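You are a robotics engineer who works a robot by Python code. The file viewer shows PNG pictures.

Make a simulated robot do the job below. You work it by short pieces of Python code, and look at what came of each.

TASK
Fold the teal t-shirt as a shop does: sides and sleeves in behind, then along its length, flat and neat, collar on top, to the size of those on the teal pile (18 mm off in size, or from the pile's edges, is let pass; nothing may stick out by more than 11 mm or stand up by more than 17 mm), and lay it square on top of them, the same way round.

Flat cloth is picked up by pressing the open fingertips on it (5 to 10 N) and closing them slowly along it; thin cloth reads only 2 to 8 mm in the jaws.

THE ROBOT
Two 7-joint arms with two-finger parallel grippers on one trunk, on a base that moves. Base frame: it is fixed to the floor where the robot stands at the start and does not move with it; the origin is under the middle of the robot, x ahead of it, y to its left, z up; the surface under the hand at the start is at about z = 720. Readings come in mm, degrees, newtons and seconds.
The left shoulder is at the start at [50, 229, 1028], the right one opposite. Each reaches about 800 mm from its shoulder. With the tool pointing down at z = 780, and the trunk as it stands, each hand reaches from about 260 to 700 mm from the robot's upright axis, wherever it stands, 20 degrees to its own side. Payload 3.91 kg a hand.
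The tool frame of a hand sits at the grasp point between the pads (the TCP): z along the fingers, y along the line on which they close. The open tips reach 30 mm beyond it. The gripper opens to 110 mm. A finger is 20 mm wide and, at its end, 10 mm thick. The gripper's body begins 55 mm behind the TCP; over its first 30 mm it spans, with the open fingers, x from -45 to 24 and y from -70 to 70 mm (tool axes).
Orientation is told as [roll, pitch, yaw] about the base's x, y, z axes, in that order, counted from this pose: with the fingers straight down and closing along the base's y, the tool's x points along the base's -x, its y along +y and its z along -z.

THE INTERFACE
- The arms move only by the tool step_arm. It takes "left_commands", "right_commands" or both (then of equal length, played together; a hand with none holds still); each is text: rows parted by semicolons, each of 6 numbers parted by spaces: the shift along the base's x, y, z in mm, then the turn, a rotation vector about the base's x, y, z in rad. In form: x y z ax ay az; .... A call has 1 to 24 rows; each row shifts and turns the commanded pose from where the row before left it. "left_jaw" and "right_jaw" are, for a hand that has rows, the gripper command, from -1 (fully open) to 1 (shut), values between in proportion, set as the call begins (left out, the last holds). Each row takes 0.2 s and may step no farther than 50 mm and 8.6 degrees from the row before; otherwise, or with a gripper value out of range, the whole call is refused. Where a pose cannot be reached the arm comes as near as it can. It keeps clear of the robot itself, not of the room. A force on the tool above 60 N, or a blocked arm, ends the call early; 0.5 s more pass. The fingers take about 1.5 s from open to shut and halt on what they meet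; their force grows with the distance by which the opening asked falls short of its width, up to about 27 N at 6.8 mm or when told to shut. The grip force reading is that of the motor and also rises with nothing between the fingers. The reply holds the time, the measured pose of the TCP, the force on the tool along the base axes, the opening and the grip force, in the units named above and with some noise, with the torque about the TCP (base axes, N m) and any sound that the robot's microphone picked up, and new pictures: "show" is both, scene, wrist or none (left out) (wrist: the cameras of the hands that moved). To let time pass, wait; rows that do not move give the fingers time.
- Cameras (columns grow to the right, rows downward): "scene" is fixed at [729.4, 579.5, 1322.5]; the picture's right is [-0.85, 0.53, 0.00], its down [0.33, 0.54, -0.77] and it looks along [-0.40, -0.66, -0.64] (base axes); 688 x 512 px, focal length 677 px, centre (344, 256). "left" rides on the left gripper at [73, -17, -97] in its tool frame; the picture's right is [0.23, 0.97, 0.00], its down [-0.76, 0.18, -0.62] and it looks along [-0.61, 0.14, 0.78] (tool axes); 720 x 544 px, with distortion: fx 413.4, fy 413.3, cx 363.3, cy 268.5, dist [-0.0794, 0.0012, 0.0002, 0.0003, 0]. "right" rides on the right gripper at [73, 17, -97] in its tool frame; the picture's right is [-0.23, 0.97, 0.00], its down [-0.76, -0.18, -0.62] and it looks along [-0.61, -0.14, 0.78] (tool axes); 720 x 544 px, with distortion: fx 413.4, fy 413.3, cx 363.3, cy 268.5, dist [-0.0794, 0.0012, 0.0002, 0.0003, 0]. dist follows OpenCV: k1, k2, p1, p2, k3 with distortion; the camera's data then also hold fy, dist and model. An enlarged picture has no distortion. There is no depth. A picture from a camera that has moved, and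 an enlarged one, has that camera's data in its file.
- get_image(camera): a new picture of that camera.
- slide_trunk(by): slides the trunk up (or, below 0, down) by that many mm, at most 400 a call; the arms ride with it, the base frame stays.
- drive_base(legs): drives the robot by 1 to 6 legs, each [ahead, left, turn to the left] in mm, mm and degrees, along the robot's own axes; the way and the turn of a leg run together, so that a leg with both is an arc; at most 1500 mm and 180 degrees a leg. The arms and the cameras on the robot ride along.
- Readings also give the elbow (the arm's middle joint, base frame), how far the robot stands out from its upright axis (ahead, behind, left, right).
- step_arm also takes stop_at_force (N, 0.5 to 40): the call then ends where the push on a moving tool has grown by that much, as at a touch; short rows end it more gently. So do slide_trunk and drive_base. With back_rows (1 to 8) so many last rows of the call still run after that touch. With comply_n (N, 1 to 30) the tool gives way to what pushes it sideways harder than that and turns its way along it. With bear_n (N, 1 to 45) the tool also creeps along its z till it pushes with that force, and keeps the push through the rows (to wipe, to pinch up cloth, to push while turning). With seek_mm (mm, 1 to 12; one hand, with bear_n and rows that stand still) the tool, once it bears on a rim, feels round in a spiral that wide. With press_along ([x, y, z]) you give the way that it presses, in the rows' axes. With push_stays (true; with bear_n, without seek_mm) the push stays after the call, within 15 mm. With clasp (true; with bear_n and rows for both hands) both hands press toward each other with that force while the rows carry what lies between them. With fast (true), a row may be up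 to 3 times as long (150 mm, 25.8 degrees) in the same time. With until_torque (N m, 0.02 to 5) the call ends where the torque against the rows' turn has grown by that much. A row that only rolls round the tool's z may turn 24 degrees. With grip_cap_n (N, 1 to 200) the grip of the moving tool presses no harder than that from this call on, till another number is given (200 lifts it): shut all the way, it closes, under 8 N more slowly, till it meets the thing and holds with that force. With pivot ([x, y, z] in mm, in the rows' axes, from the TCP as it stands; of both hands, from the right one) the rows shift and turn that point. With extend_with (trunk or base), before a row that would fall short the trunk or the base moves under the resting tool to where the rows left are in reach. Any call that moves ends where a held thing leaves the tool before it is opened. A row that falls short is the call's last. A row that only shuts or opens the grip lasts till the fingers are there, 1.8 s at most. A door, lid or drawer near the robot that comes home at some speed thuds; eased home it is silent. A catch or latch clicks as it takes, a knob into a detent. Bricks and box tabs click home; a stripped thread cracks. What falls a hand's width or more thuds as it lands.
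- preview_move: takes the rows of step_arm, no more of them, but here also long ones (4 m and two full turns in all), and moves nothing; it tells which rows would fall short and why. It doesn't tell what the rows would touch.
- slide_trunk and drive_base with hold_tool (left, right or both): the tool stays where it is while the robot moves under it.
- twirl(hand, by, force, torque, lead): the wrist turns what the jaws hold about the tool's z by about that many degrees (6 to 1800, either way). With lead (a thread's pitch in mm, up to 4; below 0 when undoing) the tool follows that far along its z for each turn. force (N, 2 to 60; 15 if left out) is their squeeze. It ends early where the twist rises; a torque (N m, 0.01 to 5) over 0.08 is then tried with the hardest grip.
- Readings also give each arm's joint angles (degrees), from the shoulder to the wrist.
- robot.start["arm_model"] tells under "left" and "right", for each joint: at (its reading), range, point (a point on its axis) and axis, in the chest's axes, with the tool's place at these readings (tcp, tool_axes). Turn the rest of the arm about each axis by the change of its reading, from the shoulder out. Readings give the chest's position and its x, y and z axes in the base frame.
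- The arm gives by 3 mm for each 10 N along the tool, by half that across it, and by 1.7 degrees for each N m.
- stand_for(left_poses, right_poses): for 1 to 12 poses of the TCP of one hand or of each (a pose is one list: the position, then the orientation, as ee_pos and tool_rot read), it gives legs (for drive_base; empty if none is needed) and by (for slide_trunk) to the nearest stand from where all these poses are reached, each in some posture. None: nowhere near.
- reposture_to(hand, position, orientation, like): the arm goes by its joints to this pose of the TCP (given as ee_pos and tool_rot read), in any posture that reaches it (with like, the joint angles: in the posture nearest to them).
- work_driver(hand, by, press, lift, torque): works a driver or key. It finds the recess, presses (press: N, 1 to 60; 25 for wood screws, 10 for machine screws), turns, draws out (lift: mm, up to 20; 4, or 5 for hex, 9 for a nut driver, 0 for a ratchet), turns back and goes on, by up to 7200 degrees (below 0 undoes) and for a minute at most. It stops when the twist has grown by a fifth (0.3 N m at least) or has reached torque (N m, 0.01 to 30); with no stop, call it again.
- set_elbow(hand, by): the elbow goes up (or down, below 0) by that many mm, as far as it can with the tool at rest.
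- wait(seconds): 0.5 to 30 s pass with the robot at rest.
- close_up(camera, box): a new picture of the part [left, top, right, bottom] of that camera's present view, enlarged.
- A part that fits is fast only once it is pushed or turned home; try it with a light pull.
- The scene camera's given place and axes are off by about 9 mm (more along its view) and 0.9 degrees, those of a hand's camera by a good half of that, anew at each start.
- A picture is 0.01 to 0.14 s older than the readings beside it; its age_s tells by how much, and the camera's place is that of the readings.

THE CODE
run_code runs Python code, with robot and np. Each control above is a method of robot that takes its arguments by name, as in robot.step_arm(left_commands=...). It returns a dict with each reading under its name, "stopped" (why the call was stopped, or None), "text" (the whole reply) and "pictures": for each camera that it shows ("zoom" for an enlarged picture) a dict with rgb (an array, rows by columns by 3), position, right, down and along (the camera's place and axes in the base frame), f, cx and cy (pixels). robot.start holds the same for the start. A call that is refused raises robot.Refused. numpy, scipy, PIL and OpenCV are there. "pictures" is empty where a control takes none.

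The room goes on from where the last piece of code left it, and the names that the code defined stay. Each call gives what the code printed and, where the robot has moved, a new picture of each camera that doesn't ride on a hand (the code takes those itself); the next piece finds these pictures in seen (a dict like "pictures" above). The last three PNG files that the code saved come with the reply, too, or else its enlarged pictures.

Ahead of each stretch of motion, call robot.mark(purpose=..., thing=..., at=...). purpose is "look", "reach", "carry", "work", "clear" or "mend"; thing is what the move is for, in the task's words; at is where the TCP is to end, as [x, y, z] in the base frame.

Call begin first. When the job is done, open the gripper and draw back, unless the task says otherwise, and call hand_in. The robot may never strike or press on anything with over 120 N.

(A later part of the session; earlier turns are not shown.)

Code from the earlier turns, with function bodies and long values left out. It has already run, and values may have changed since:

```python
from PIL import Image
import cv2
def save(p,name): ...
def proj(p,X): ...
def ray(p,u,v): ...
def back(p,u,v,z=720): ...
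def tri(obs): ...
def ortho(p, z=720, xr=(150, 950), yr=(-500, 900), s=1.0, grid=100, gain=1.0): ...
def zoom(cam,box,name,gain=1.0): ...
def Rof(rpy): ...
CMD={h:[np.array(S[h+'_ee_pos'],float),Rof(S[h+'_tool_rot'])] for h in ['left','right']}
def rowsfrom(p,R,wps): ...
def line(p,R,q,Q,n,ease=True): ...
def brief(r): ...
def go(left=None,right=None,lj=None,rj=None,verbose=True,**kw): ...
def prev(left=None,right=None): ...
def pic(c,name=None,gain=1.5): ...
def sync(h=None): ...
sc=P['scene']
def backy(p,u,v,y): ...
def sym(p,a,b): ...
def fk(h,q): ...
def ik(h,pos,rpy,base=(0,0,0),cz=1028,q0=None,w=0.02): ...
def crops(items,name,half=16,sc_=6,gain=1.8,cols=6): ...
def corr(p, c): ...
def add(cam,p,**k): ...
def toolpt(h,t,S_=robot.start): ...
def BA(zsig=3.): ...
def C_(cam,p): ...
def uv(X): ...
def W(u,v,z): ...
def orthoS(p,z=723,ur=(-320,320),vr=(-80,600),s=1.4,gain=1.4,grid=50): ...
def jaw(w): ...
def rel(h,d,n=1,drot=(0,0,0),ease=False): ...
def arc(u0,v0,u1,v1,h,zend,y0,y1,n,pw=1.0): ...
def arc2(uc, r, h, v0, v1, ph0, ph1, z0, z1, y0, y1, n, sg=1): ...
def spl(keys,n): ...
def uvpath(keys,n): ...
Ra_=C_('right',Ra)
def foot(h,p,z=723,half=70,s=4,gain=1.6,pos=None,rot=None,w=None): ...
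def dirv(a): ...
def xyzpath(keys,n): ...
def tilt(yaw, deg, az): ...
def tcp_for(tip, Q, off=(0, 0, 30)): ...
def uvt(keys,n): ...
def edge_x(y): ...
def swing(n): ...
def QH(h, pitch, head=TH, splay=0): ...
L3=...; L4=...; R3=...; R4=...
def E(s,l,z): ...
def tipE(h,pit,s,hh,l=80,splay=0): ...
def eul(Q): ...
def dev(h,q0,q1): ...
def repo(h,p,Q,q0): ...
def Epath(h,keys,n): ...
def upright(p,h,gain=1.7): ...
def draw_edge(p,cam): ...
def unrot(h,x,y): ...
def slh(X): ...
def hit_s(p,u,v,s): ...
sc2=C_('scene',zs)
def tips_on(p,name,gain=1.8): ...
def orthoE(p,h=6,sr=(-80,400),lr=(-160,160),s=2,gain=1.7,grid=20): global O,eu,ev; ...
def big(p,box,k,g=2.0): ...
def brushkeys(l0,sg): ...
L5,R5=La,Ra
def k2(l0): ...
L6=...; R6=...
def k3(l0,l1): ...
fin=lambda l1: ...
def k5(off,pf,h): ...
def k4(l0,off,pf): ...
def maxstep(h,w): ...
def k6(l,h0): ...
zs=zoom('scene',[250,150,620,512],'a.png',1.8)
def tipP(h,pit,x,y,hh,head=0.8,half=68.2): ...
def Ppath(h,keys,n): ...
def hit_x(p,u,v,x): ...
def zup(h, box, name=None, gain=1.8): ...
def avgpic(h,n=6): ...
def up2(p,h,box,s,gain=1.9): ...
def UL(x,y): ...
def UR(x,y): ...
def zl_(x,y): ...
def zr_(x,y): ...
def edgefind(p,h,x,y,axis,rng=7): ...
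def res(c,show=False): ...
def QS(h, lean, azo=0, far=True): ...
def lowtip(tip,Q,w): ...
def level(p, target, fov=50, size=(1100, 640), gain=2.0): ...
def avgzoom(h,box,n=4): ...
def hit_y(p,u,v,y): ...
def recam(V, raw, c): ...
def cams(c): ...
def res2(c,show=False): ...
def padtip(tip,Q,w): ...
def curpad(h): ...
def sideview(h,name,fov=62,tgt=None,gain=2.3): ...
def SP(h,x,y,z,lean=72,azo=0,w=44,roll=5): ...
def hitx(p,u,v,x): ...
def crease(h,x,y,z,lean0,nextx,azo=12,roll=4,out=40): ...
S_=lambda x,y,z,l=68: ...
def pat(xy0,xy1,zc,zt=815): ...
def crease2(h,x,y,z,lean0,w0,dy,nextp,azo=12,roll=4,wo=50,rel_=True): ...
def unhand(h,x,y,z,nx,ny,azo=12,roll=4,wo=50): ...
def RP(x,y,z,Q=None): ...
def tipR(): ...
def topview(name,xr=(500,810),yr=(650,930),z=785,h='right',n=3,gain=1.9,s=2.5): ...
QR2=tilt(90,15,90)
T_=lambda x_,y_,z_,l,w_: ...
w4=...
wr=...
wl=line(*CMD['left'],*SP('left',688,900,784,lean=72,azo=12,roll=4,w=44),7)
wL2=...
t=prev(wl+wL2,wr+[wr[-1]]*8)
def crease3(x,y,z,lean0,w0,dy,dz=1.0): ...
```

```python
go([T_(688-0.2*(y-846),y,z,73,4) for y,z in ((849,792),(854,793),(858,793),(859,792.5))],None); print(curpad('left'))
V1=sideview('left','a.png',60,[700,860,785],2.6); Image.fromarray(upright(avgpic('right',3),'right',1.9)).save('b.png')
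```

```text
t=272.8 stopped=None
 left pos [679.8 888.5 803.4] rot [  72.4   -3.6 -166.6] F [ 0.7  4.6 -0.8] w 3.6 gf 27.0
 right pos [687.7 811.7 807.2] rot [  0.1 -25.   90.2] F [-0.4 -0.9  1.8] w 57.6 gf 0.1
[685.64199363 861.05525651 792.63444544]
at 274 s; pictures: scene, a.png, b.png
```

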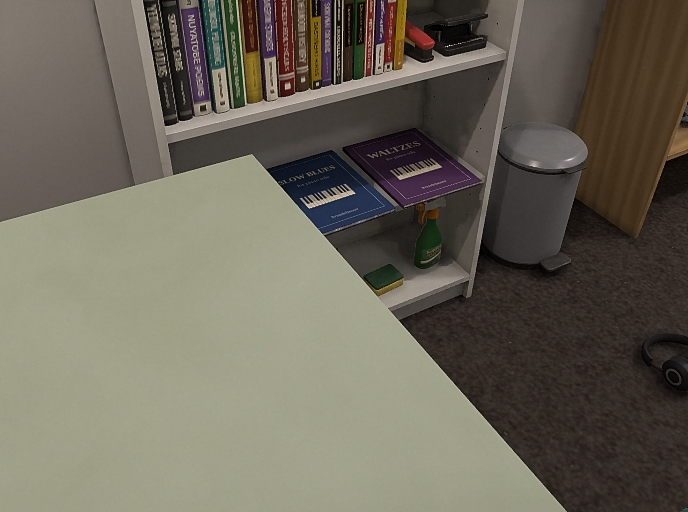

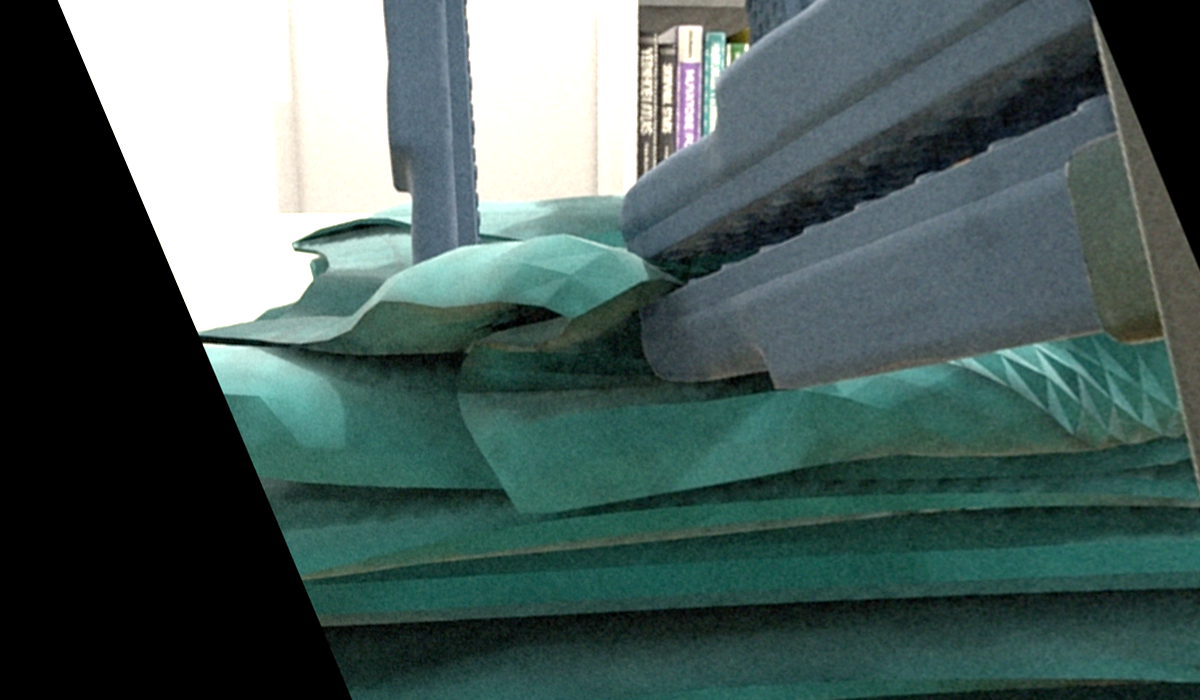

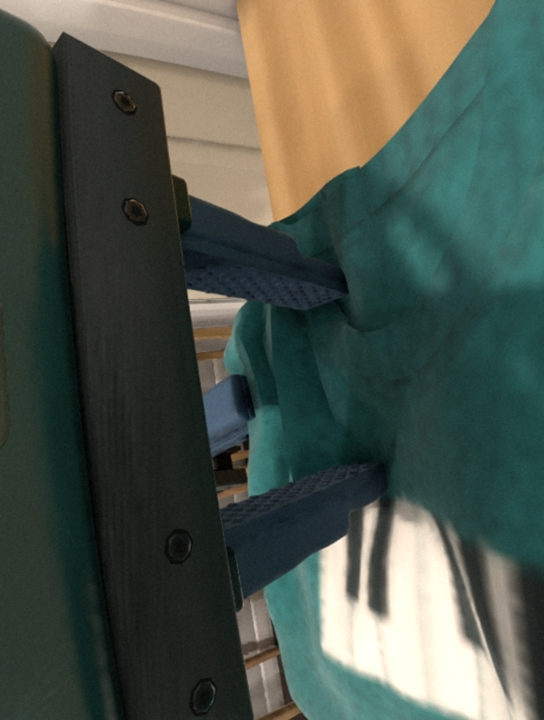

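```python
sync('right')
wr=[RP(688,824,792),RP(687,829,808,tilt(90,21,90)),RP(687,843,813,tilt(90,16,90)),RP(686,853,806,tilt(90,13,90))]
QR3=tilt(90,12,90)
wr2=[RP(686,y,z,QR3) for y,z in ((856,798),(857,792),(857,788))]
wl=[tuple(CMD['left'])]*4+[T_(685.5,859,z,73,4) for z in (791,790,789)]
t=prev(wl,wr+wr2);print(t)
if 'every row' in t:
    robot.mark(purpose='mend',thing="tucked left side of the teal t-shirt (press flat)",at=[float(v) for v in wr2[-1][0]])
    go(wl,wr+wr2,rj=jaw(44)); print(tipR())
    r=go(None,[RP(686,857,z,QR3) for z in (786,784,782,780,778)],stop_at_force=3.5); print(tipR())
    V1=sideview('left','a.png',60,[700,860,785],2.6)
```

```text
every row is in reach
t=276.6 stopped=None
 left pos [680.3 888.7 799.7] rot [  72.4   -3.6 -166.6] F [ 0.8  4.7 -0.8] w 3.6 gf 27.0
 right pos [686.2 850.6 816.3] rot [  0.  -12.4  89.8] F [-0.6 -0.5  1. ] w 43.6 gf 0.0
[686.22248699 857.04202057 786.99983165]
t=278.1 stopped=stopped in row 5 (right hand): the force on the tool changed by as much as was asked; the commanded pose now lies on the row's line, as far along as the tool got
 left pos [680.2 888.8 798.9] rot [  72.1   -3.7 -166.5] F [ 0.9  5.1 -0.9] w 3.6 gf 27.2
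 right pos [686.7 850.4 813.7] rot [ -0.1 -12.4  89.9] F [-0.4 -0.8  1.8] w 43.6 gf 0.1
[686.76360326 856.84194881 784.39987628]
at 278 s; pictures: scene, a.png
```

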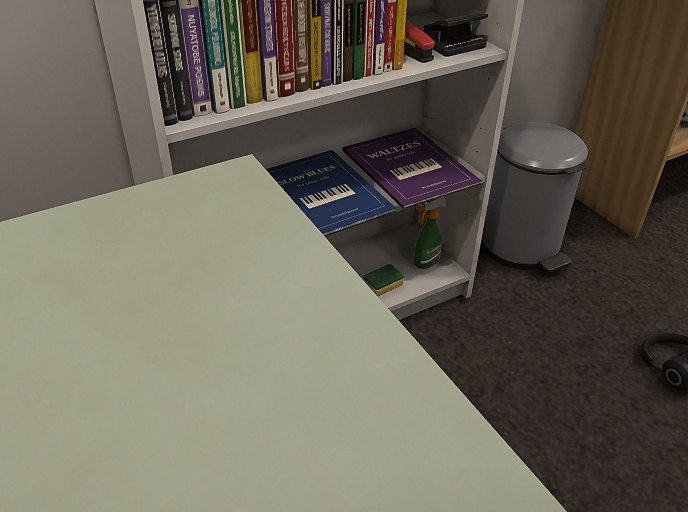

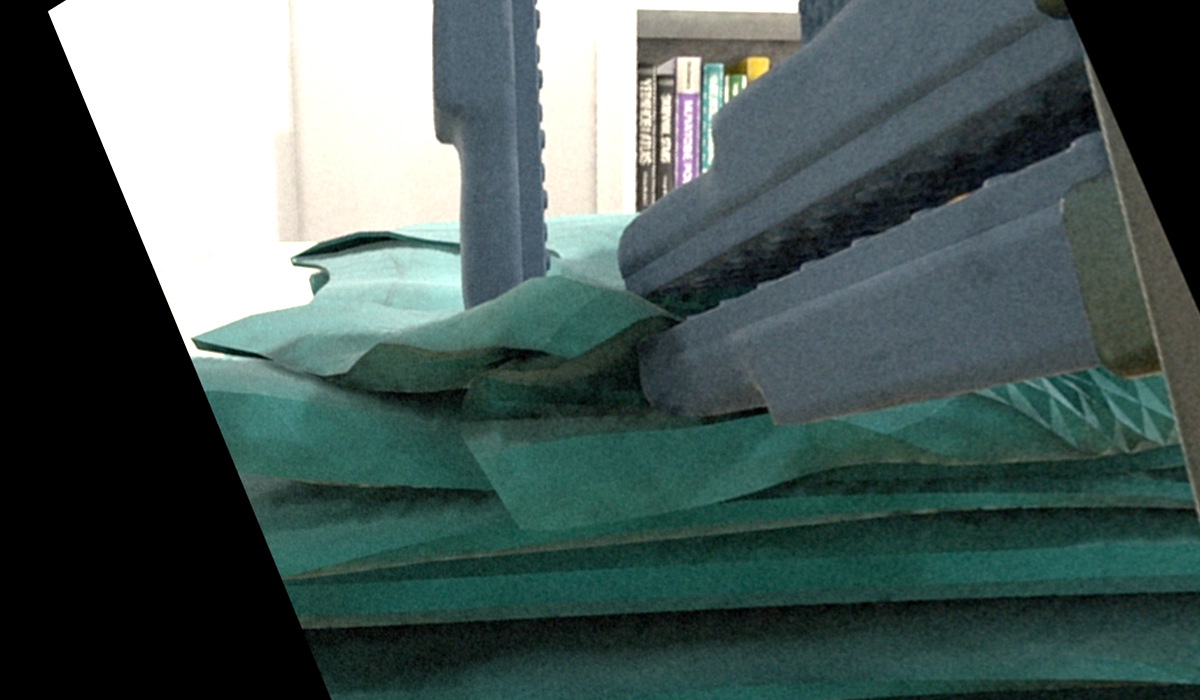

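```python
go([T_(685.5,859,789,73,w_) for w_ in (10,14)],None,lj=jaw(14)); sync('right')
r=go(None,[tuple(CMD['right'])]*6,bear_n=6,push_stays=True); print(tipR(),r['text'][:300])
V1=sideview('left','a.png',60,[700,860,785],2.6); Image.fromarray(upright(avgpic('right',3),'right',1.9)).save('b.png')
```

```text
t=279.0 stopped=None
 left pos [680.7 888.  803.3] rot [  72.    -3.7 -166.5] F [ 0.7  5.  -1. ] w 13.7 gf 0.0
 right pos [686.6 850.4 813.2] rot [  0.  -12.4  89.9] F [ 0.  -0.7  0.4] w 43.6 gf 0.0
t=280.4 stopped=None
 left pos [680.5 887.8 803.3] rot [  72.    -3.7 -166.5] F [ 0.6  5.2 -1.1] w 13.7 gf 0.3
 right pos [686.5 851.7 807.9] rot [  0.  -12.4  89.9] F [-0.1 -1.6  3.8] w 43.6 gf 0.3
[686.51124351 858.14205    778.59983165] clock: 280.4
left_ee_pos: [680.5, 887.8, 803.3]
left_tool_rot: [72.0, -3.7, -166.5]
left_contact_force: [0.6, 5.2, -1.1]
left_mean force: [0.63, 5.09, -0.96]
left_torque: [-0.35, -0.02, -0.21]
left_gripper_width: 13.7
left_finger_force: 0.3
left_joint angles: [49.4, 32.0, -49.1, 69.6, 120.1, -55.8,
at 280 s; pictures: scene, a.png, b.png
```

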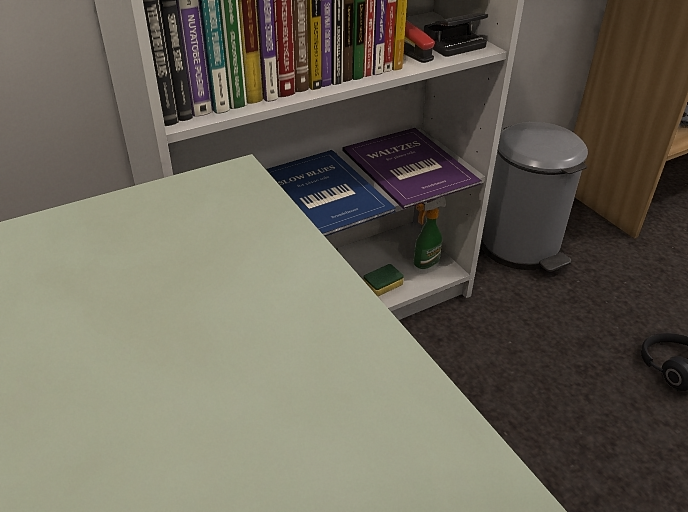

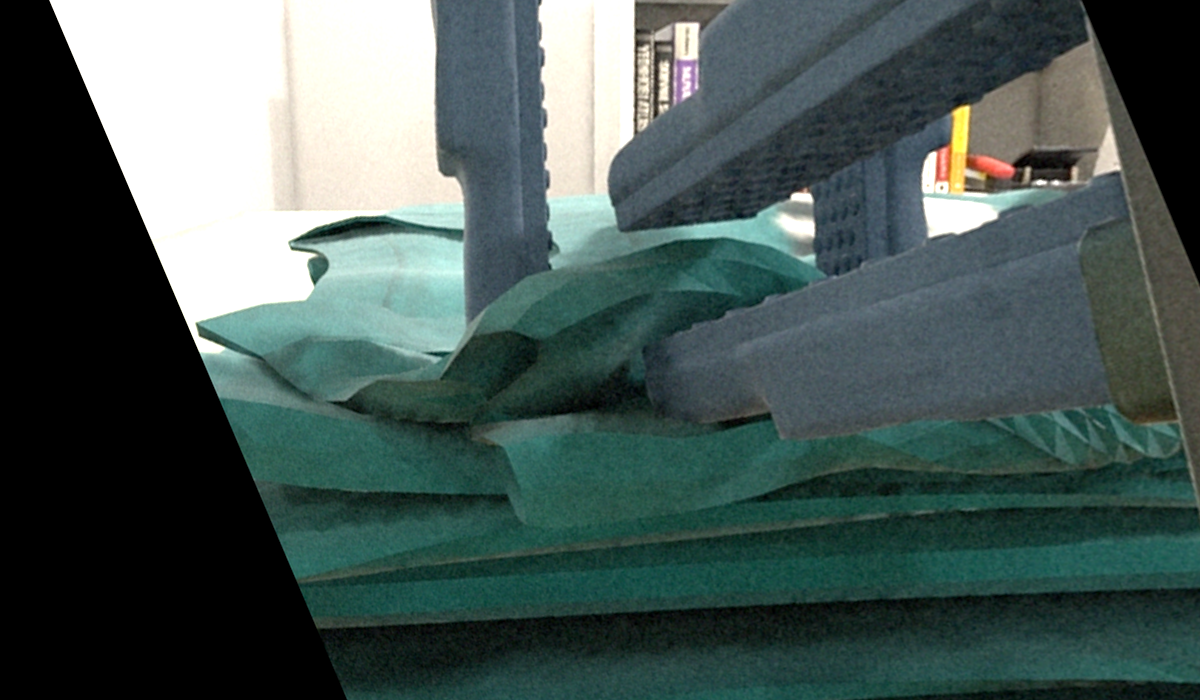

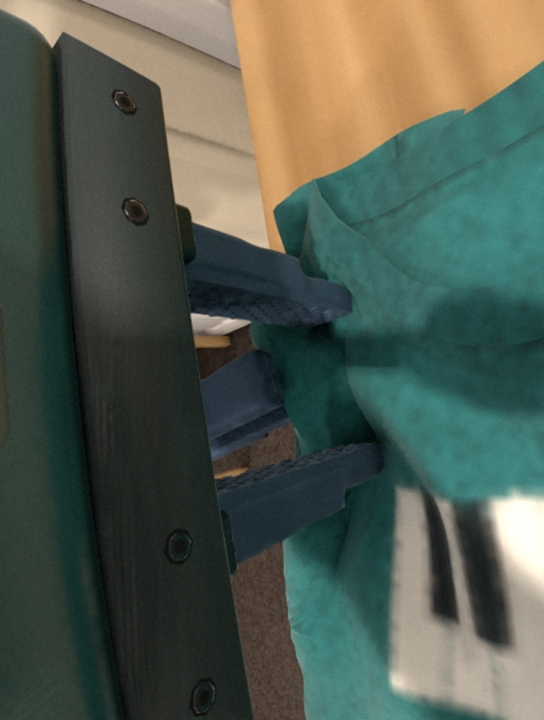

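```python
U_=lambda x,y,z,l=68: SP('left',x,y,z,lean=l,azo=12,roll=3,w=14)
w=[U_(685.5,860,792,72),U_(684,867,794,72),U_(682,877,796,72),U_(680,887,801,71),U_(680,887,814,70),U_(683,872,822,68),U_(686,855,820,68)]
w2=[U_(686,y,z) for y,z in ((852,812),(853,804),(855,797),(856,792),(856,788),(856,785),(856,782))]
t=prev(w+w2);print(t)
if 'every row' in t:
    go(w,None); V0=sideview('left','b.png',70,[700,860,790],2.6)
    r=go(w2,None,stop_at_force=4); print(curpad('left'))
    V1=sideview('left','a.png',60,[700,860,785],2.6)
```

```text
every row is in reach
t=283.0 stopped=None
 left pos [681.7 882.3 836.5] rot [  67.2   -2.6 -166.5] F [ 0.4  4.6 -0.7] w 13.7 gf 0.0
 right pos [686.6 852.2 807.2] rot [  0.  -12.3  89.9] F [-0.8 -1.9  4.9] w 43.9 gf 0.2
t=285.3 stopped=stopped in row 7 (left hand): the force on the tool changed by as much as was asked; the commanded pose now lies on the row's line, as far along as the tool got
 left pos [681.9 883.6 805.4] rot [  67.6   -2.4 -166.5] F [0.4 4.9 1.7] w 13.3 gf 0.0
 right pos [685.9 852.  807. ] rot [ -0.1 -12.4  89.9] F [ 0.8 -2.2  5.2] w 43.6 gf 0.0
[687.06750407 858.92221777 787.83507853]
at 285 s; pictures: scene, b.png, a.png
```

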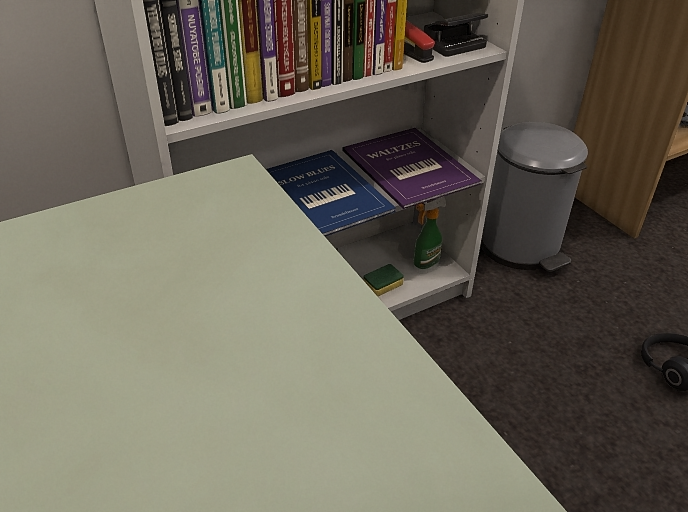

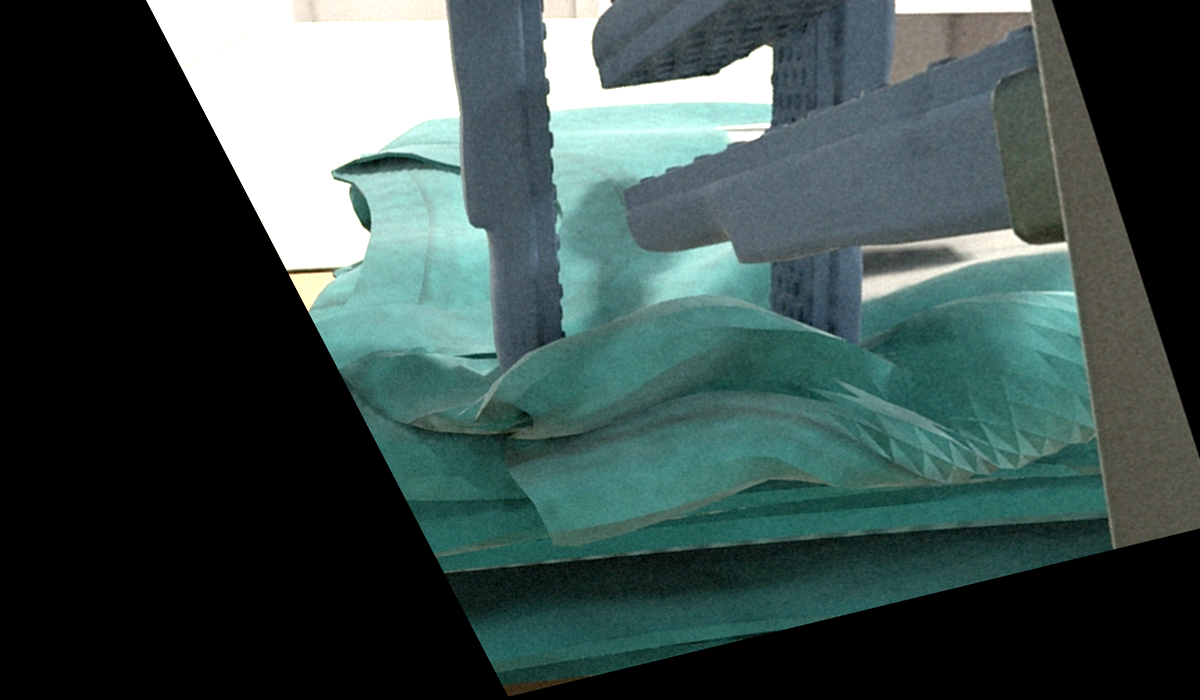

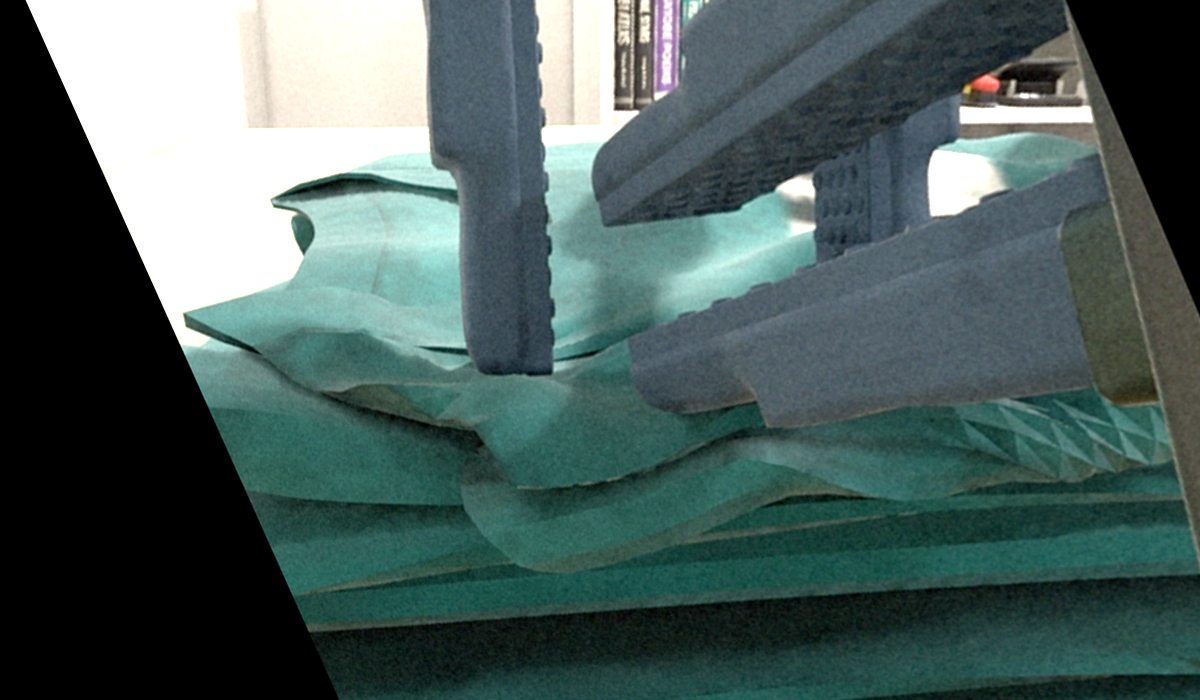

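```python
print(robot.start.keys()); S0=robot.start['pictures']['scene']
Image.fromarray(ortho(C_('scene',S0),z=724,xr=(300,1000),yr=(-450,500),s=1.1,grid=50,gain=1.3)).save('a.png')
allp=[(k,v) for k,v in list(globals().items()) if isinstance(v,dict) and 'rgb' in v and 'position' in v]
print([(k,np.round(v['position']).tolist()) for k,v in allp])
import glob,os; print(sorted(glob.glob('*.png'),key=os.path.getmtime))
```

```text
dict_keys(['stopped', 'text', 'clock', 'left_ee_pos', 'left_tool_rot', 'left_contact_force', 'left_torque', 'left_gripper_width', 'left_finger_force', 'left_joint angles', 'left_elbow', 'right_ee_pos', 'right_tool_rot', 'right_contact_force', 'right_torque', 'right_gripper_width', 'right_finger_force', 'right_joint angles', 'right_elbow', 'trunk travel left (down, up)', 'robot x, y, heading', 'stands out', 'chest position', 'chest axes', 'pictures', 'arm_model'])
[('p', [480.0, 650.0, 837.0]), ('z1', [650.0, 954.0, 1030.0]), ('z2', [729.0, 580.0, 1322.0]), ('z3', [650.0, 954.0, 1030.0]), ('S', [729.0, 580.0, 1322.0]), ('L1', [373.0, 544.0, 1119.0]), ('z4', [652.0, 631.0, 1031.0]), ('z5', [373.0, 544.0, 1119.0]), ('z6', [729.0, 580.0, 1322.0]), ('sc', [729.0, 580.0, 1322.0]), ('l0', [348.0, 279.0, 1126.0]), ('r0', [334.0, -67.0, 1118.0]), ('s_', [724.0, 575.0, 1319.0]), ('L2', [417.0, 776.0, 1118.0]), ('R2', [379.0, 166.0, 1118.0]), ('z7', [417.0, 776.0, 1118.0]), ('z8', [417.0, 776.0, 1118.0]), ('cl', [651.0, 946.0, 1024.0]), ('La', [650.0, 954.0, 1030.0]), ('Ra', [652.0, 631.0, 1031.0]), ('zs', [729.0, 580.0, 1322.0]), ('zl', [650.0, 954.0, 1030.0]), ('zr', [652.0, 631.0, 1031.0]), ('zs_', [724.0, 575.0, 1319.0]), ('Ra_', [718.0, 106.0, 927.0]), ('L3', [535.0, 273.0, 1054.0]), ('R3', [573.0, 86.0, 985.0]), ('L4', [316.0, 311.0, 1054.0]), ('R4',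 [351.0, 124.0, 985.0]), ('cr', [657.0, 631.0, 1033.0]), ('sc2', [724.0, 575.0, 1319.0]), ('L5', [548.0, 423.0, 918.0]), ('R5', [532.0, 116.0, 918.0]), ('L6', [422.0, 418.0, 905.0]), ('R6', [409.0, 134.0, 906.0]), ('L7', [594.0, 940.0, 1103.0]), ('R7', [580.0, 657.0, 1104.0]), ('L8', [650.0, 954.0, 1030.0]), ('R8', [652.0, 631.0, 1031.0]), ('zl2', [650.0, 954.0, 1030.0]), ('zr2', [652.0, 631.0, 1031.0]), ('L9', [650.0, 954.0, 1030.0]), ('R9', [652.0, 631.0, 1031.0]), ('Lc', [651.0, 946.0, 1024.0]), ('Rc', [657.0, 631.0, 1033.0]), ('z2_', [652.0, 631.0, 1031.0]), ('LA', [650.0, 954.0, 1030.0]), ('RA', [652.0, 631.0, 1031.0]), ('LB', [650.0, 958.0, 1018.0]), ('RB', [651.0, 627.0, 1037.0]), ('LS', [772.0, 1059.0, 856.0]), ('RS', [774.0, 536.0, 856.0]), ('ZL', [772.0, 1059.0, 856.0]), ('ZR', [774.0, 536.0, 856.0]), ('VL', [772.0, 1059.0, 856.0]), ('VR', [774.0, 536.0, 856.0]), ('c7l', [598.0, 933.0, 1096.0]), ('c7r', [587.0, 659.0, 1107.0]), ('V1', [726.0, 986.0, 821.0]), ('V2', [771.0, 538.0, 863.0]), ('V3', [771.0, 538.0, 863.0]), ('V4', [750.0, 938.0, 873.0]), ('V0', [726.0, 984.0, 852.0]), ('LT', [630.0, 894.0, 1040.0]), ('LTc', [632.0, 889.0, 1030.0]), ('RS2', [774.0, 535.0, 856.0]), ('RS2c', [766.0, 537.0, 864.0]), ('ZR2', [766.0, 537.0, 864.0]), ('VR2', [766.0, 537.0, 864.0]), ('LTo', [632.0, 889.0, 1030.0]), ('V5', [771.0, 538.0, 863.0]), ('S0', [729.0, 580.0, 1322.0])]
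['scene0.png', 'left0.png', 'right0.png', 'o_scene.png', 'o_left.png', 'o_right.png', 'z1.png', 'z2.png', 'z3.png', 'l1.png', 'z4.png', 'z5.png', 'z6.png', 'z.png', 'c.png', 'b.png', 'a.png']
at 285 s; pictures: a.png
```

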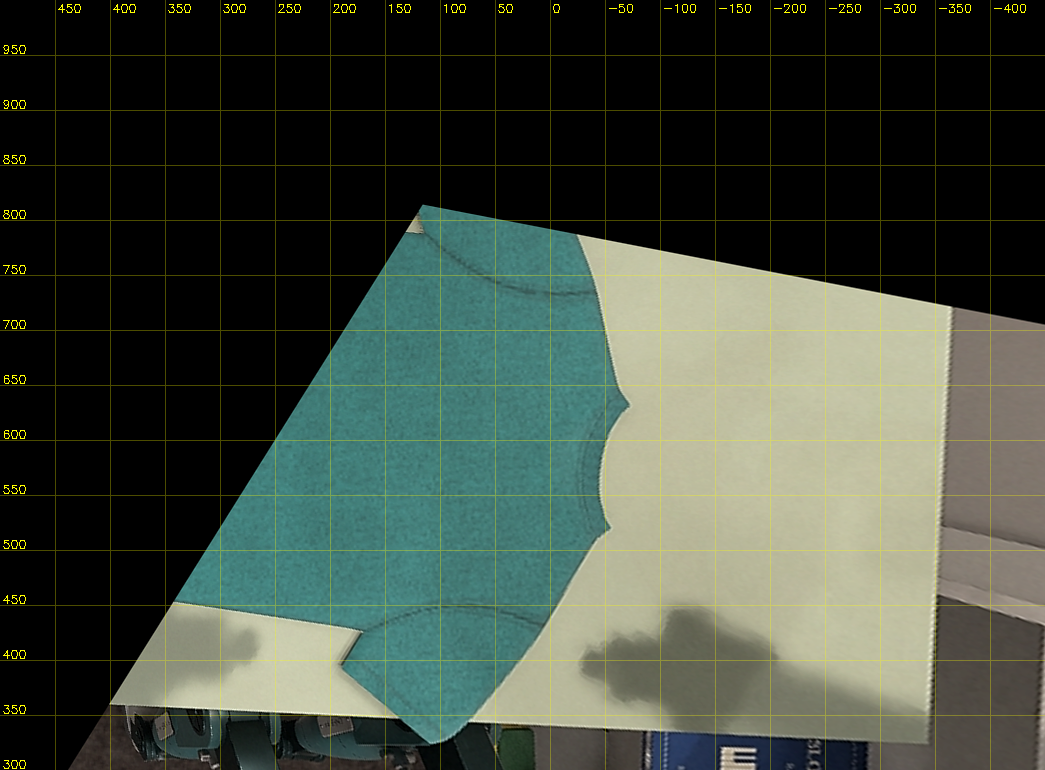

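```python
def th(p_,s=0.8,g=1.6): return cv2.resize(np.clip(np.asarray(p_['rgb'],np.float32)*g,0,255).astype(np.uint8),(576,435))
Image.fromarray(np.vstack([np.hstack([th(L3),th(R3)]),np.hstack([th(L4),th(R4)])])).save('a.png')
Image.fromarray(np.vstack([np.hstack([th(Ra_),th(sc,g=1.2)]),np.hstack([th(zs,g=1.2),th(sc2,g=1.2)])])).save('b.png')
Image.fromarray(np.vstack([np.hstack([th(L5),th(R5)]),np.hstack([th(L6),th(R6)])])).save('c.png')
```

```text
at 285 s; pictures: a.png, b.png, c.png
```

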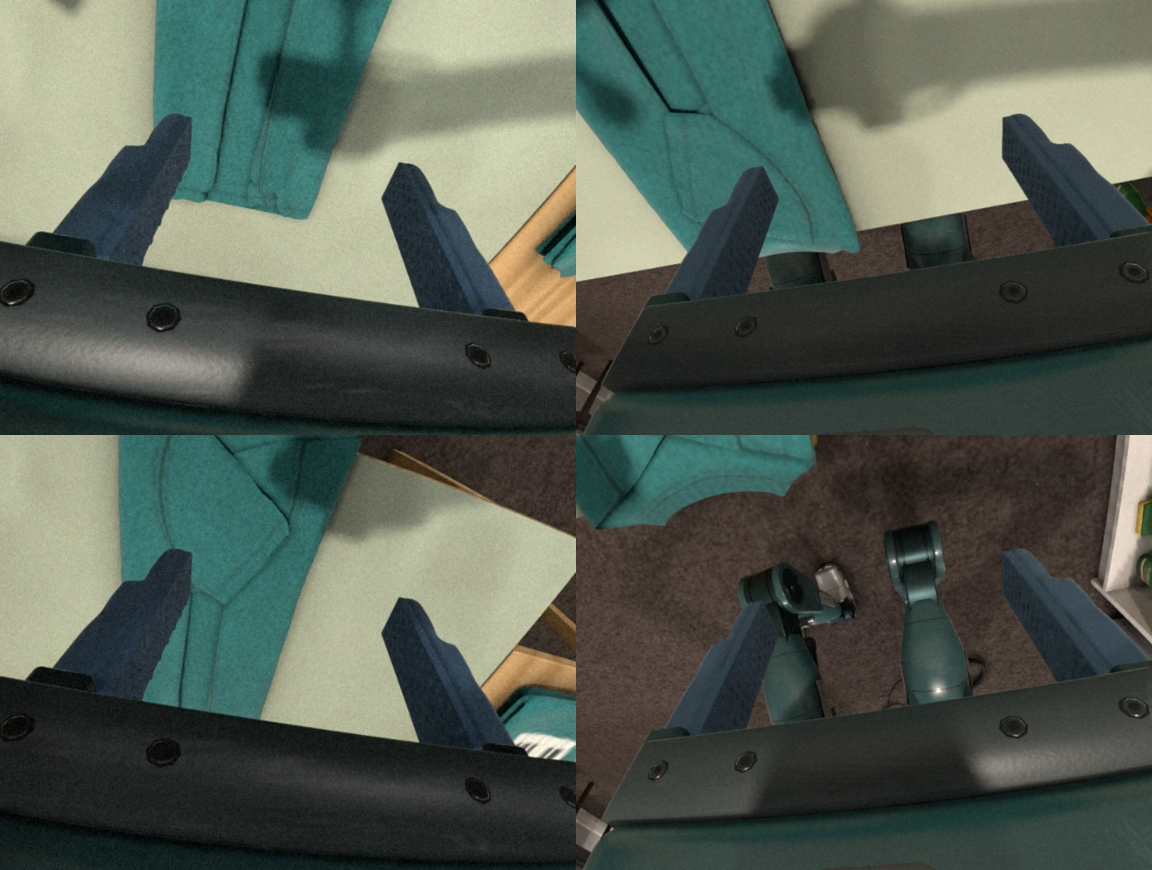

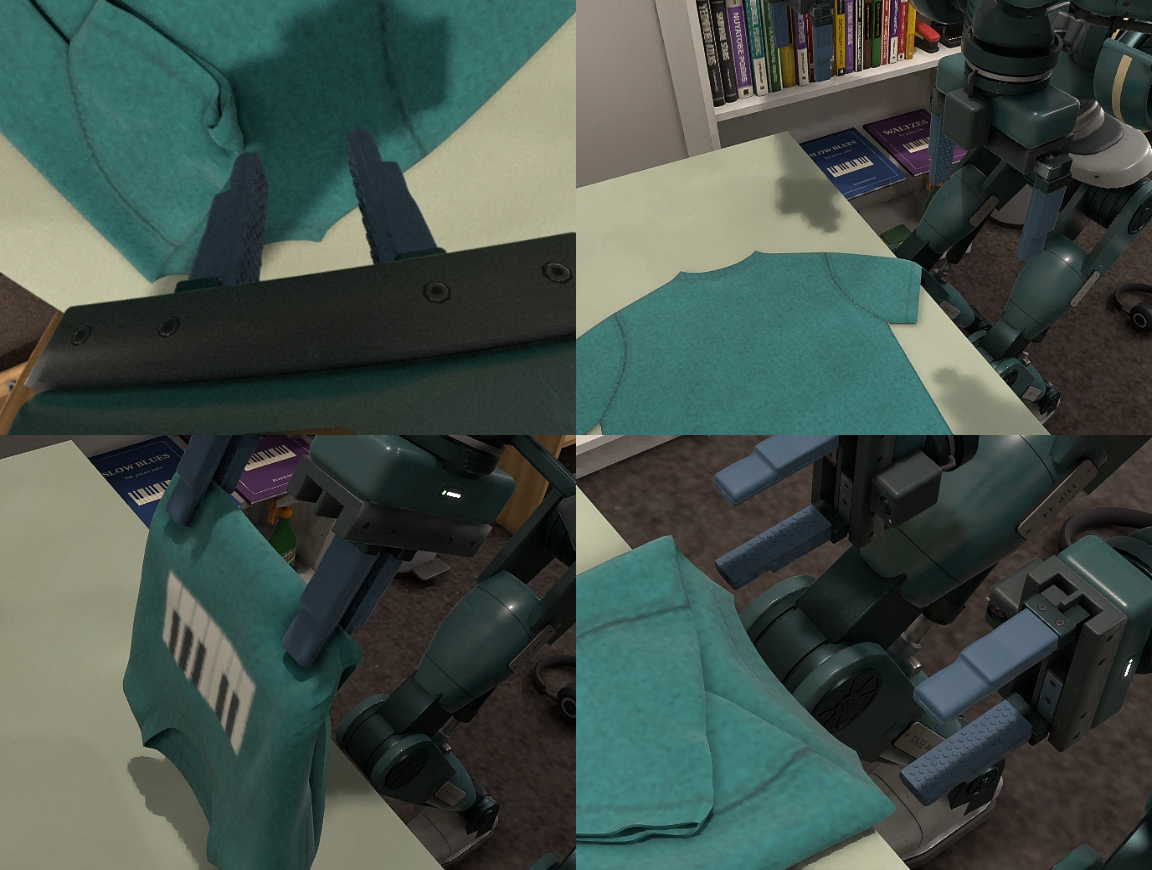

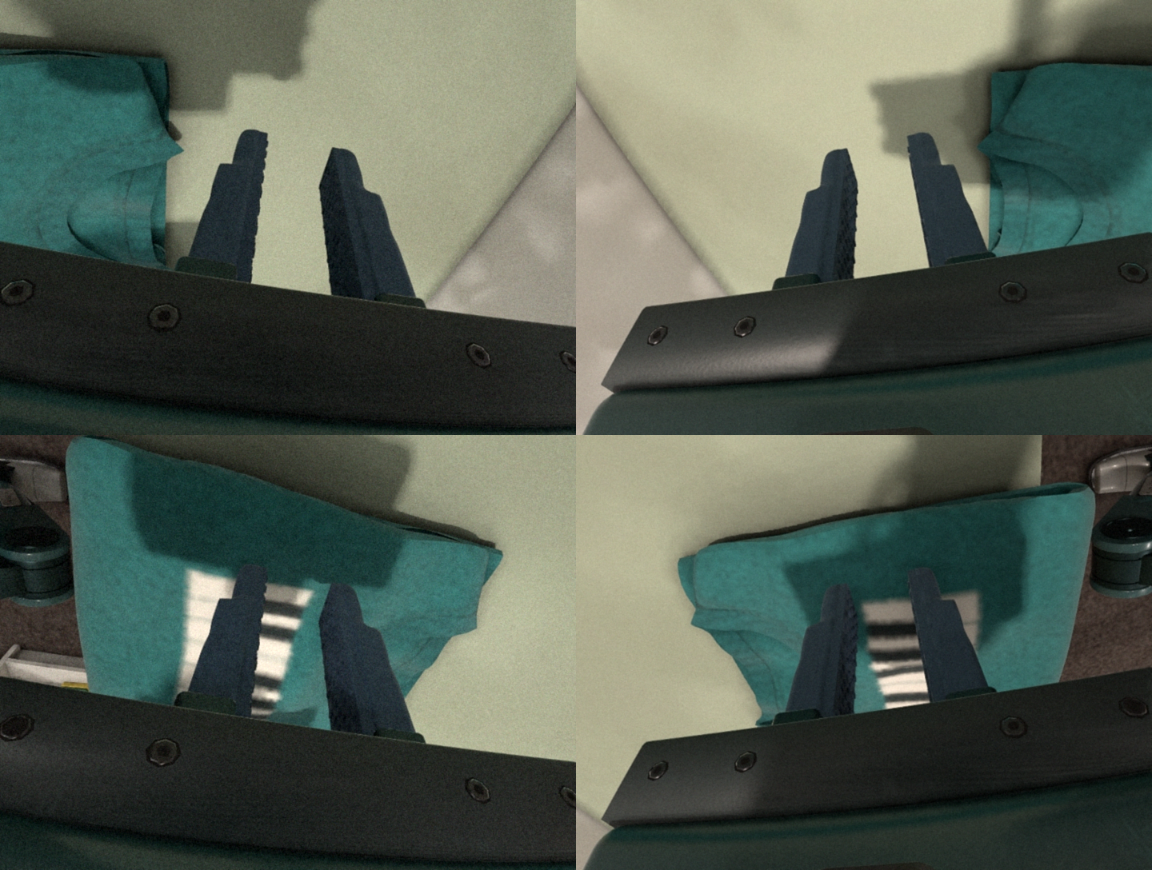

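```python
sync('left')
V_=lambda x,y,z,l=72,w=40: SP('left',x,y,z,lean=l,azo=12,roll=3,w=w)
w=[V_(687,860,797,68,22),V_(686,872,806,69,34),V_(684,892,806,70),V_(683,906,794,71),V_(683,909,778),V_(684,907,767),V_(685,904,763)]
t=prev(w);print(t)
if 'every row' in t:
    robot.mark(purpose='mend',thing="left side fold of the teal t-shirt (slide the flap in)",at=[float(v) for v in w[-1][0]])
    go(w,None,lj=jaw(40)); print(curpad('left'))
    V1=sideview('left','a.png',64,[690,875,775],2.8)
    for nm,X in dict(a=[700,885,765],b=[700,875,765],c=[700,885,775]).items(): print(nm,np.round(proj(V1,X)))
```

```text
every row is in reach
t=287.2 stopped=None
 left pos [680.5 926.5 790.6] rot [  71.6   -3.  -166.9] F [ 0.6  5.  -0.8] w 40.3 gf 0.1
 right pos [686.4 852.1 806.8] rot [  0.  -12.3  89.9] F [-0.3 -2.3  5.6] w 43.6 gf 0.1
[684.05303188 904.63020685 762.04985793]
a [552. 425.]
b [541. 412.]
c [551. 362.]
at 287 s; pictures: scene, a.png
```

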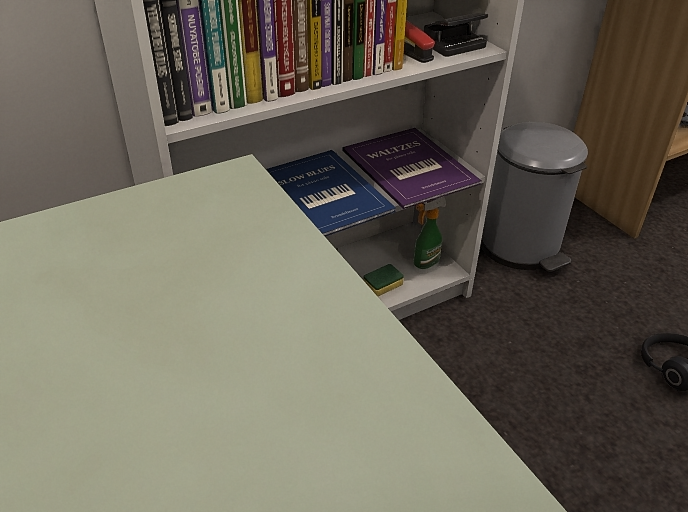

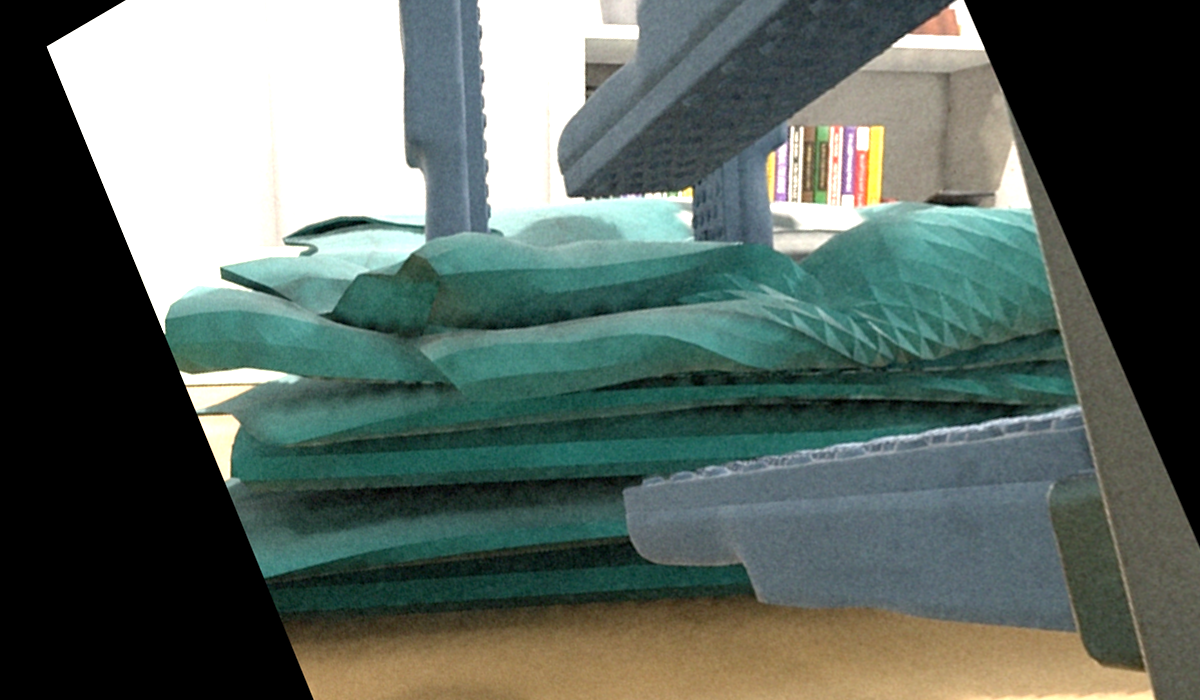

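```python
print('N end',tri([(V0,558,545),(V1,462,395)]))
print('W inner',tri([(V0,507,468),(V1,420,348)]))
for nm,(u,v) in dict(N680=(640,372),Ntop=(640,338),upLow=(640,315),upTop=(640,243),pileEdge=(640,408),pileLow=(640,470),x630=(880,365),x630top=(880,212)).items():
    print(nm,[np.round(hit_y(V1,u,v,y)[[0,2]]).tolist() for y in (865,875,885)])
V4=sideview('left','a.png',36,[690,875,780],3.0)
```

```text
N end (array([712.50372041, 883.73119606, 770.23996062]), [array([-7.8,  1.4]), array([ 7.7, -1.1])])
W inner (array([718.20808314, 870.0401522 , 775.66938084]), [array([-6.7,  1.1]), array([ 6.6, -0.7])])
N680 [[680.0, 769.0], [683.0, 771.0], [686.0, 773.0]]
Ntop [[680.0, 775.0], [683.0, 777.0], [686.0, 778.0]]
upLow [[680.0, 779.0], [683.0, 781.0], [686.0, 782.0]]
upTop [[680.0, 792.0], [683.0, 793.0], [686.0, 793.0]]
pileEdge [[680.0, 763.0], [683.0, 765.0], [686.0, 767.0]]
pileLow [[680.0, 751.0], [683.0, 754.0], [686.0, 757.0]]
x630 [[633.0, 769.0], [639.0, 771.0], [644.0, 772.0]]
x630top [[634.0, 798.0], [640.0, 798.0], [645.0, 798.0]]
at 287 s; pictures: a.png
```

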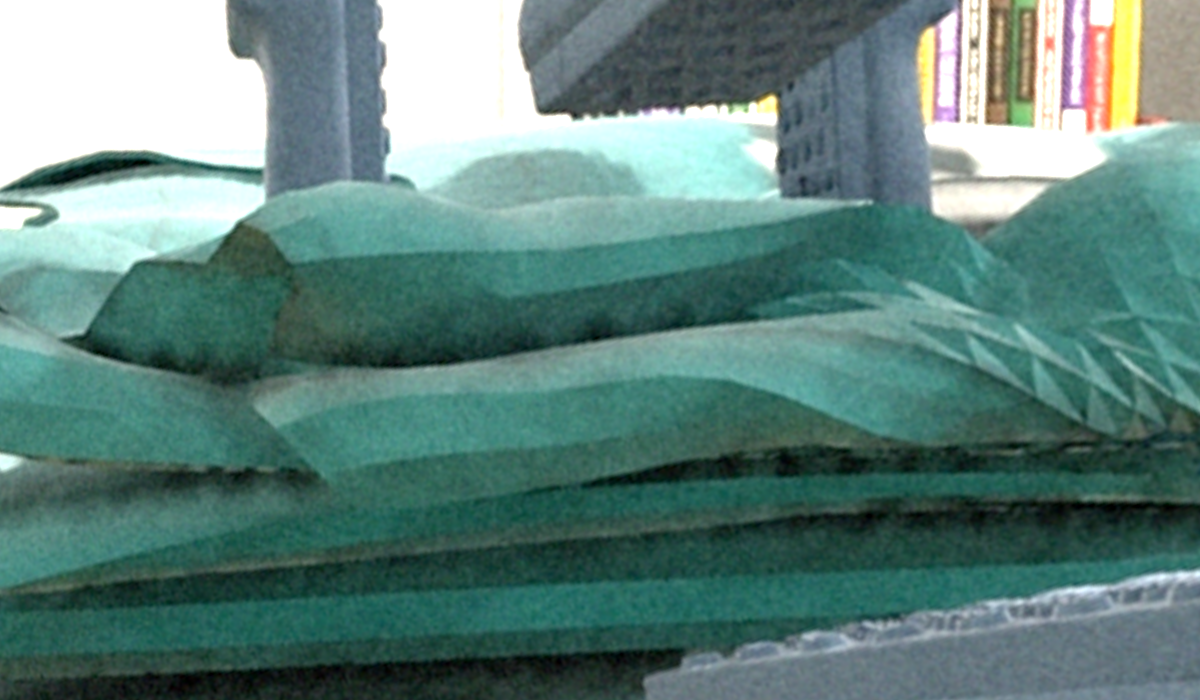

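```python
w=[V_(683,y,z,l) for y,z,l in ((895,763,73),(887,765,74),(883,770,75),(880,776,76),(876,781,77),(871,785,77),(866,787,77))]
t=prev(w);print(t)
if 'every row' in t:
    go(w,None); print(curpad('left'))
    V1=sideview('left','a.png',60,[690,870,785],2.8)
```

```text
every row is in reach
t=289.2 stopped=None
 left pos [678.5 890.7 812.3] rot [  76.5   -3.1 -167.3] F [ 0.6  6.2 -1.2] w 40.3 gf 0.1
 right pos [686.4 852.  806.8] rot [  0.  -12.3  89.9] F [-0.5 -2.7  5.6] w 43.6 gf 0.1
[682.47589087 866.5152193  785.7423048 ]
at 289 s; pictures: scene, a.png
```

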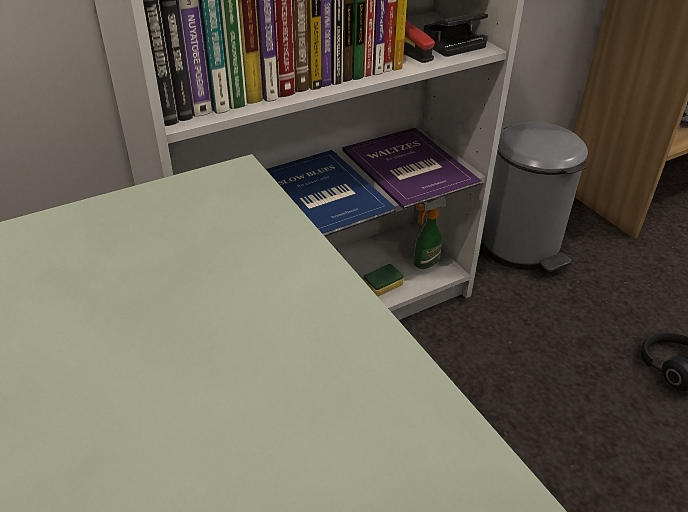

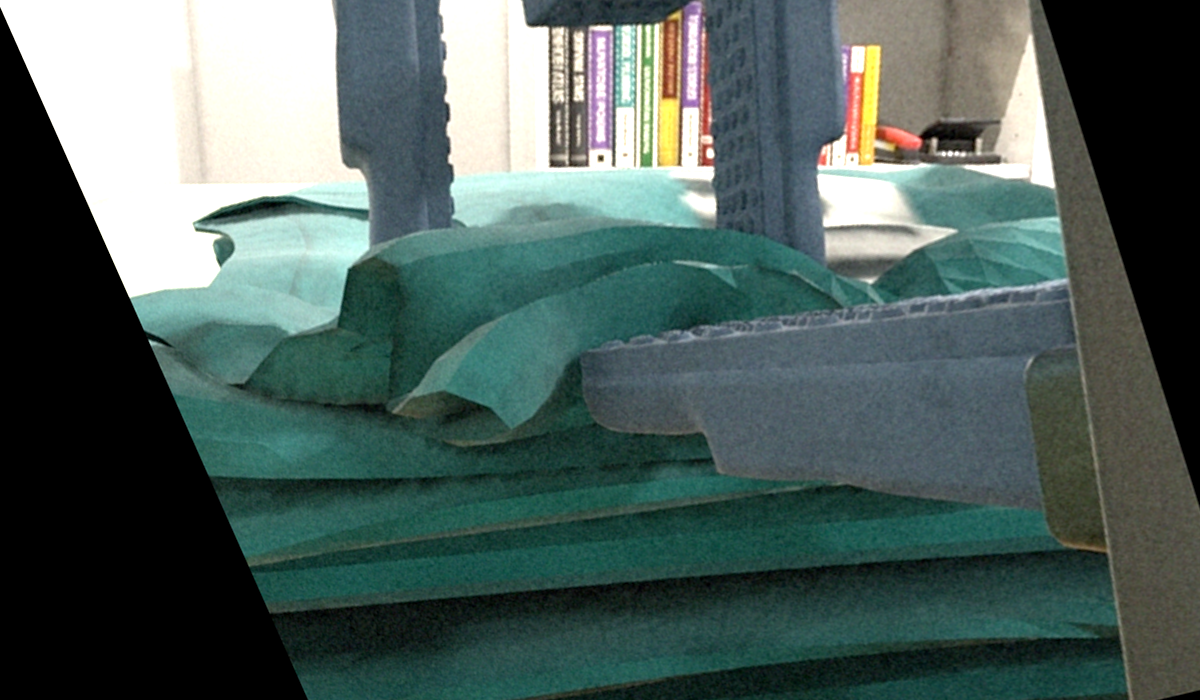

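```python
sync('right')
wr=[RP(686,858,786,QR3),RP(686,856,800,QR3),RP(688,845,820,tilt(90,15,90)),RP(692,820,838,tilt(90,18,90)),RP(698,790,846,tilt(90,20,90)),RP(700,770,848,tilt(90,20,90))]
wl=[V_(683,867,787,77),V_(683,867,787,77),V_(683,866,788,72),V_(683,865,788,66),V_(683,864,788,60),V_(683,863,788,56)]
t=prev(wl,wr);print(t)
if 'every row' in t:
    go(wl,wr)
    V0=sideview('left','b.png',64,[690,865,790],2.6)
    crease3(683,863,788,56,40,0,-0.5); print(curpad('left'))
    V1=sideview('left','a.png',64,[690,865,785],2.6)
```

```text
every row is in reach
t=290.9 stopped=None
 left pos [681.  877.1 820.3] rot [  55.5   -2.6 -166.3] F [ 0.1  4.1 -0.3] w 40.3 gf 0.1
 right pos [700.  761.1 874.2] rot [  0.  -19.7  89.9] F [-0.3 -0.6 -0.2] w 43.6 gf 0.0
t=293.8 stopped=None
 left pos [677.5 891.  797.2] rot [  72.3   -4.  -166.9] F [ 0.5  5.2 -0.8] w 5.8 gf 16.9
 right pos [699.7 760.5 873.8] rot [  0.  -19.6  89.9] F [-0.4 -0.6  0.2] w 43.6 gf 0.1
[682.9704289 863.8347828 785.345238 ]
at 294 s; pictures: scene, b.png, a.png
```

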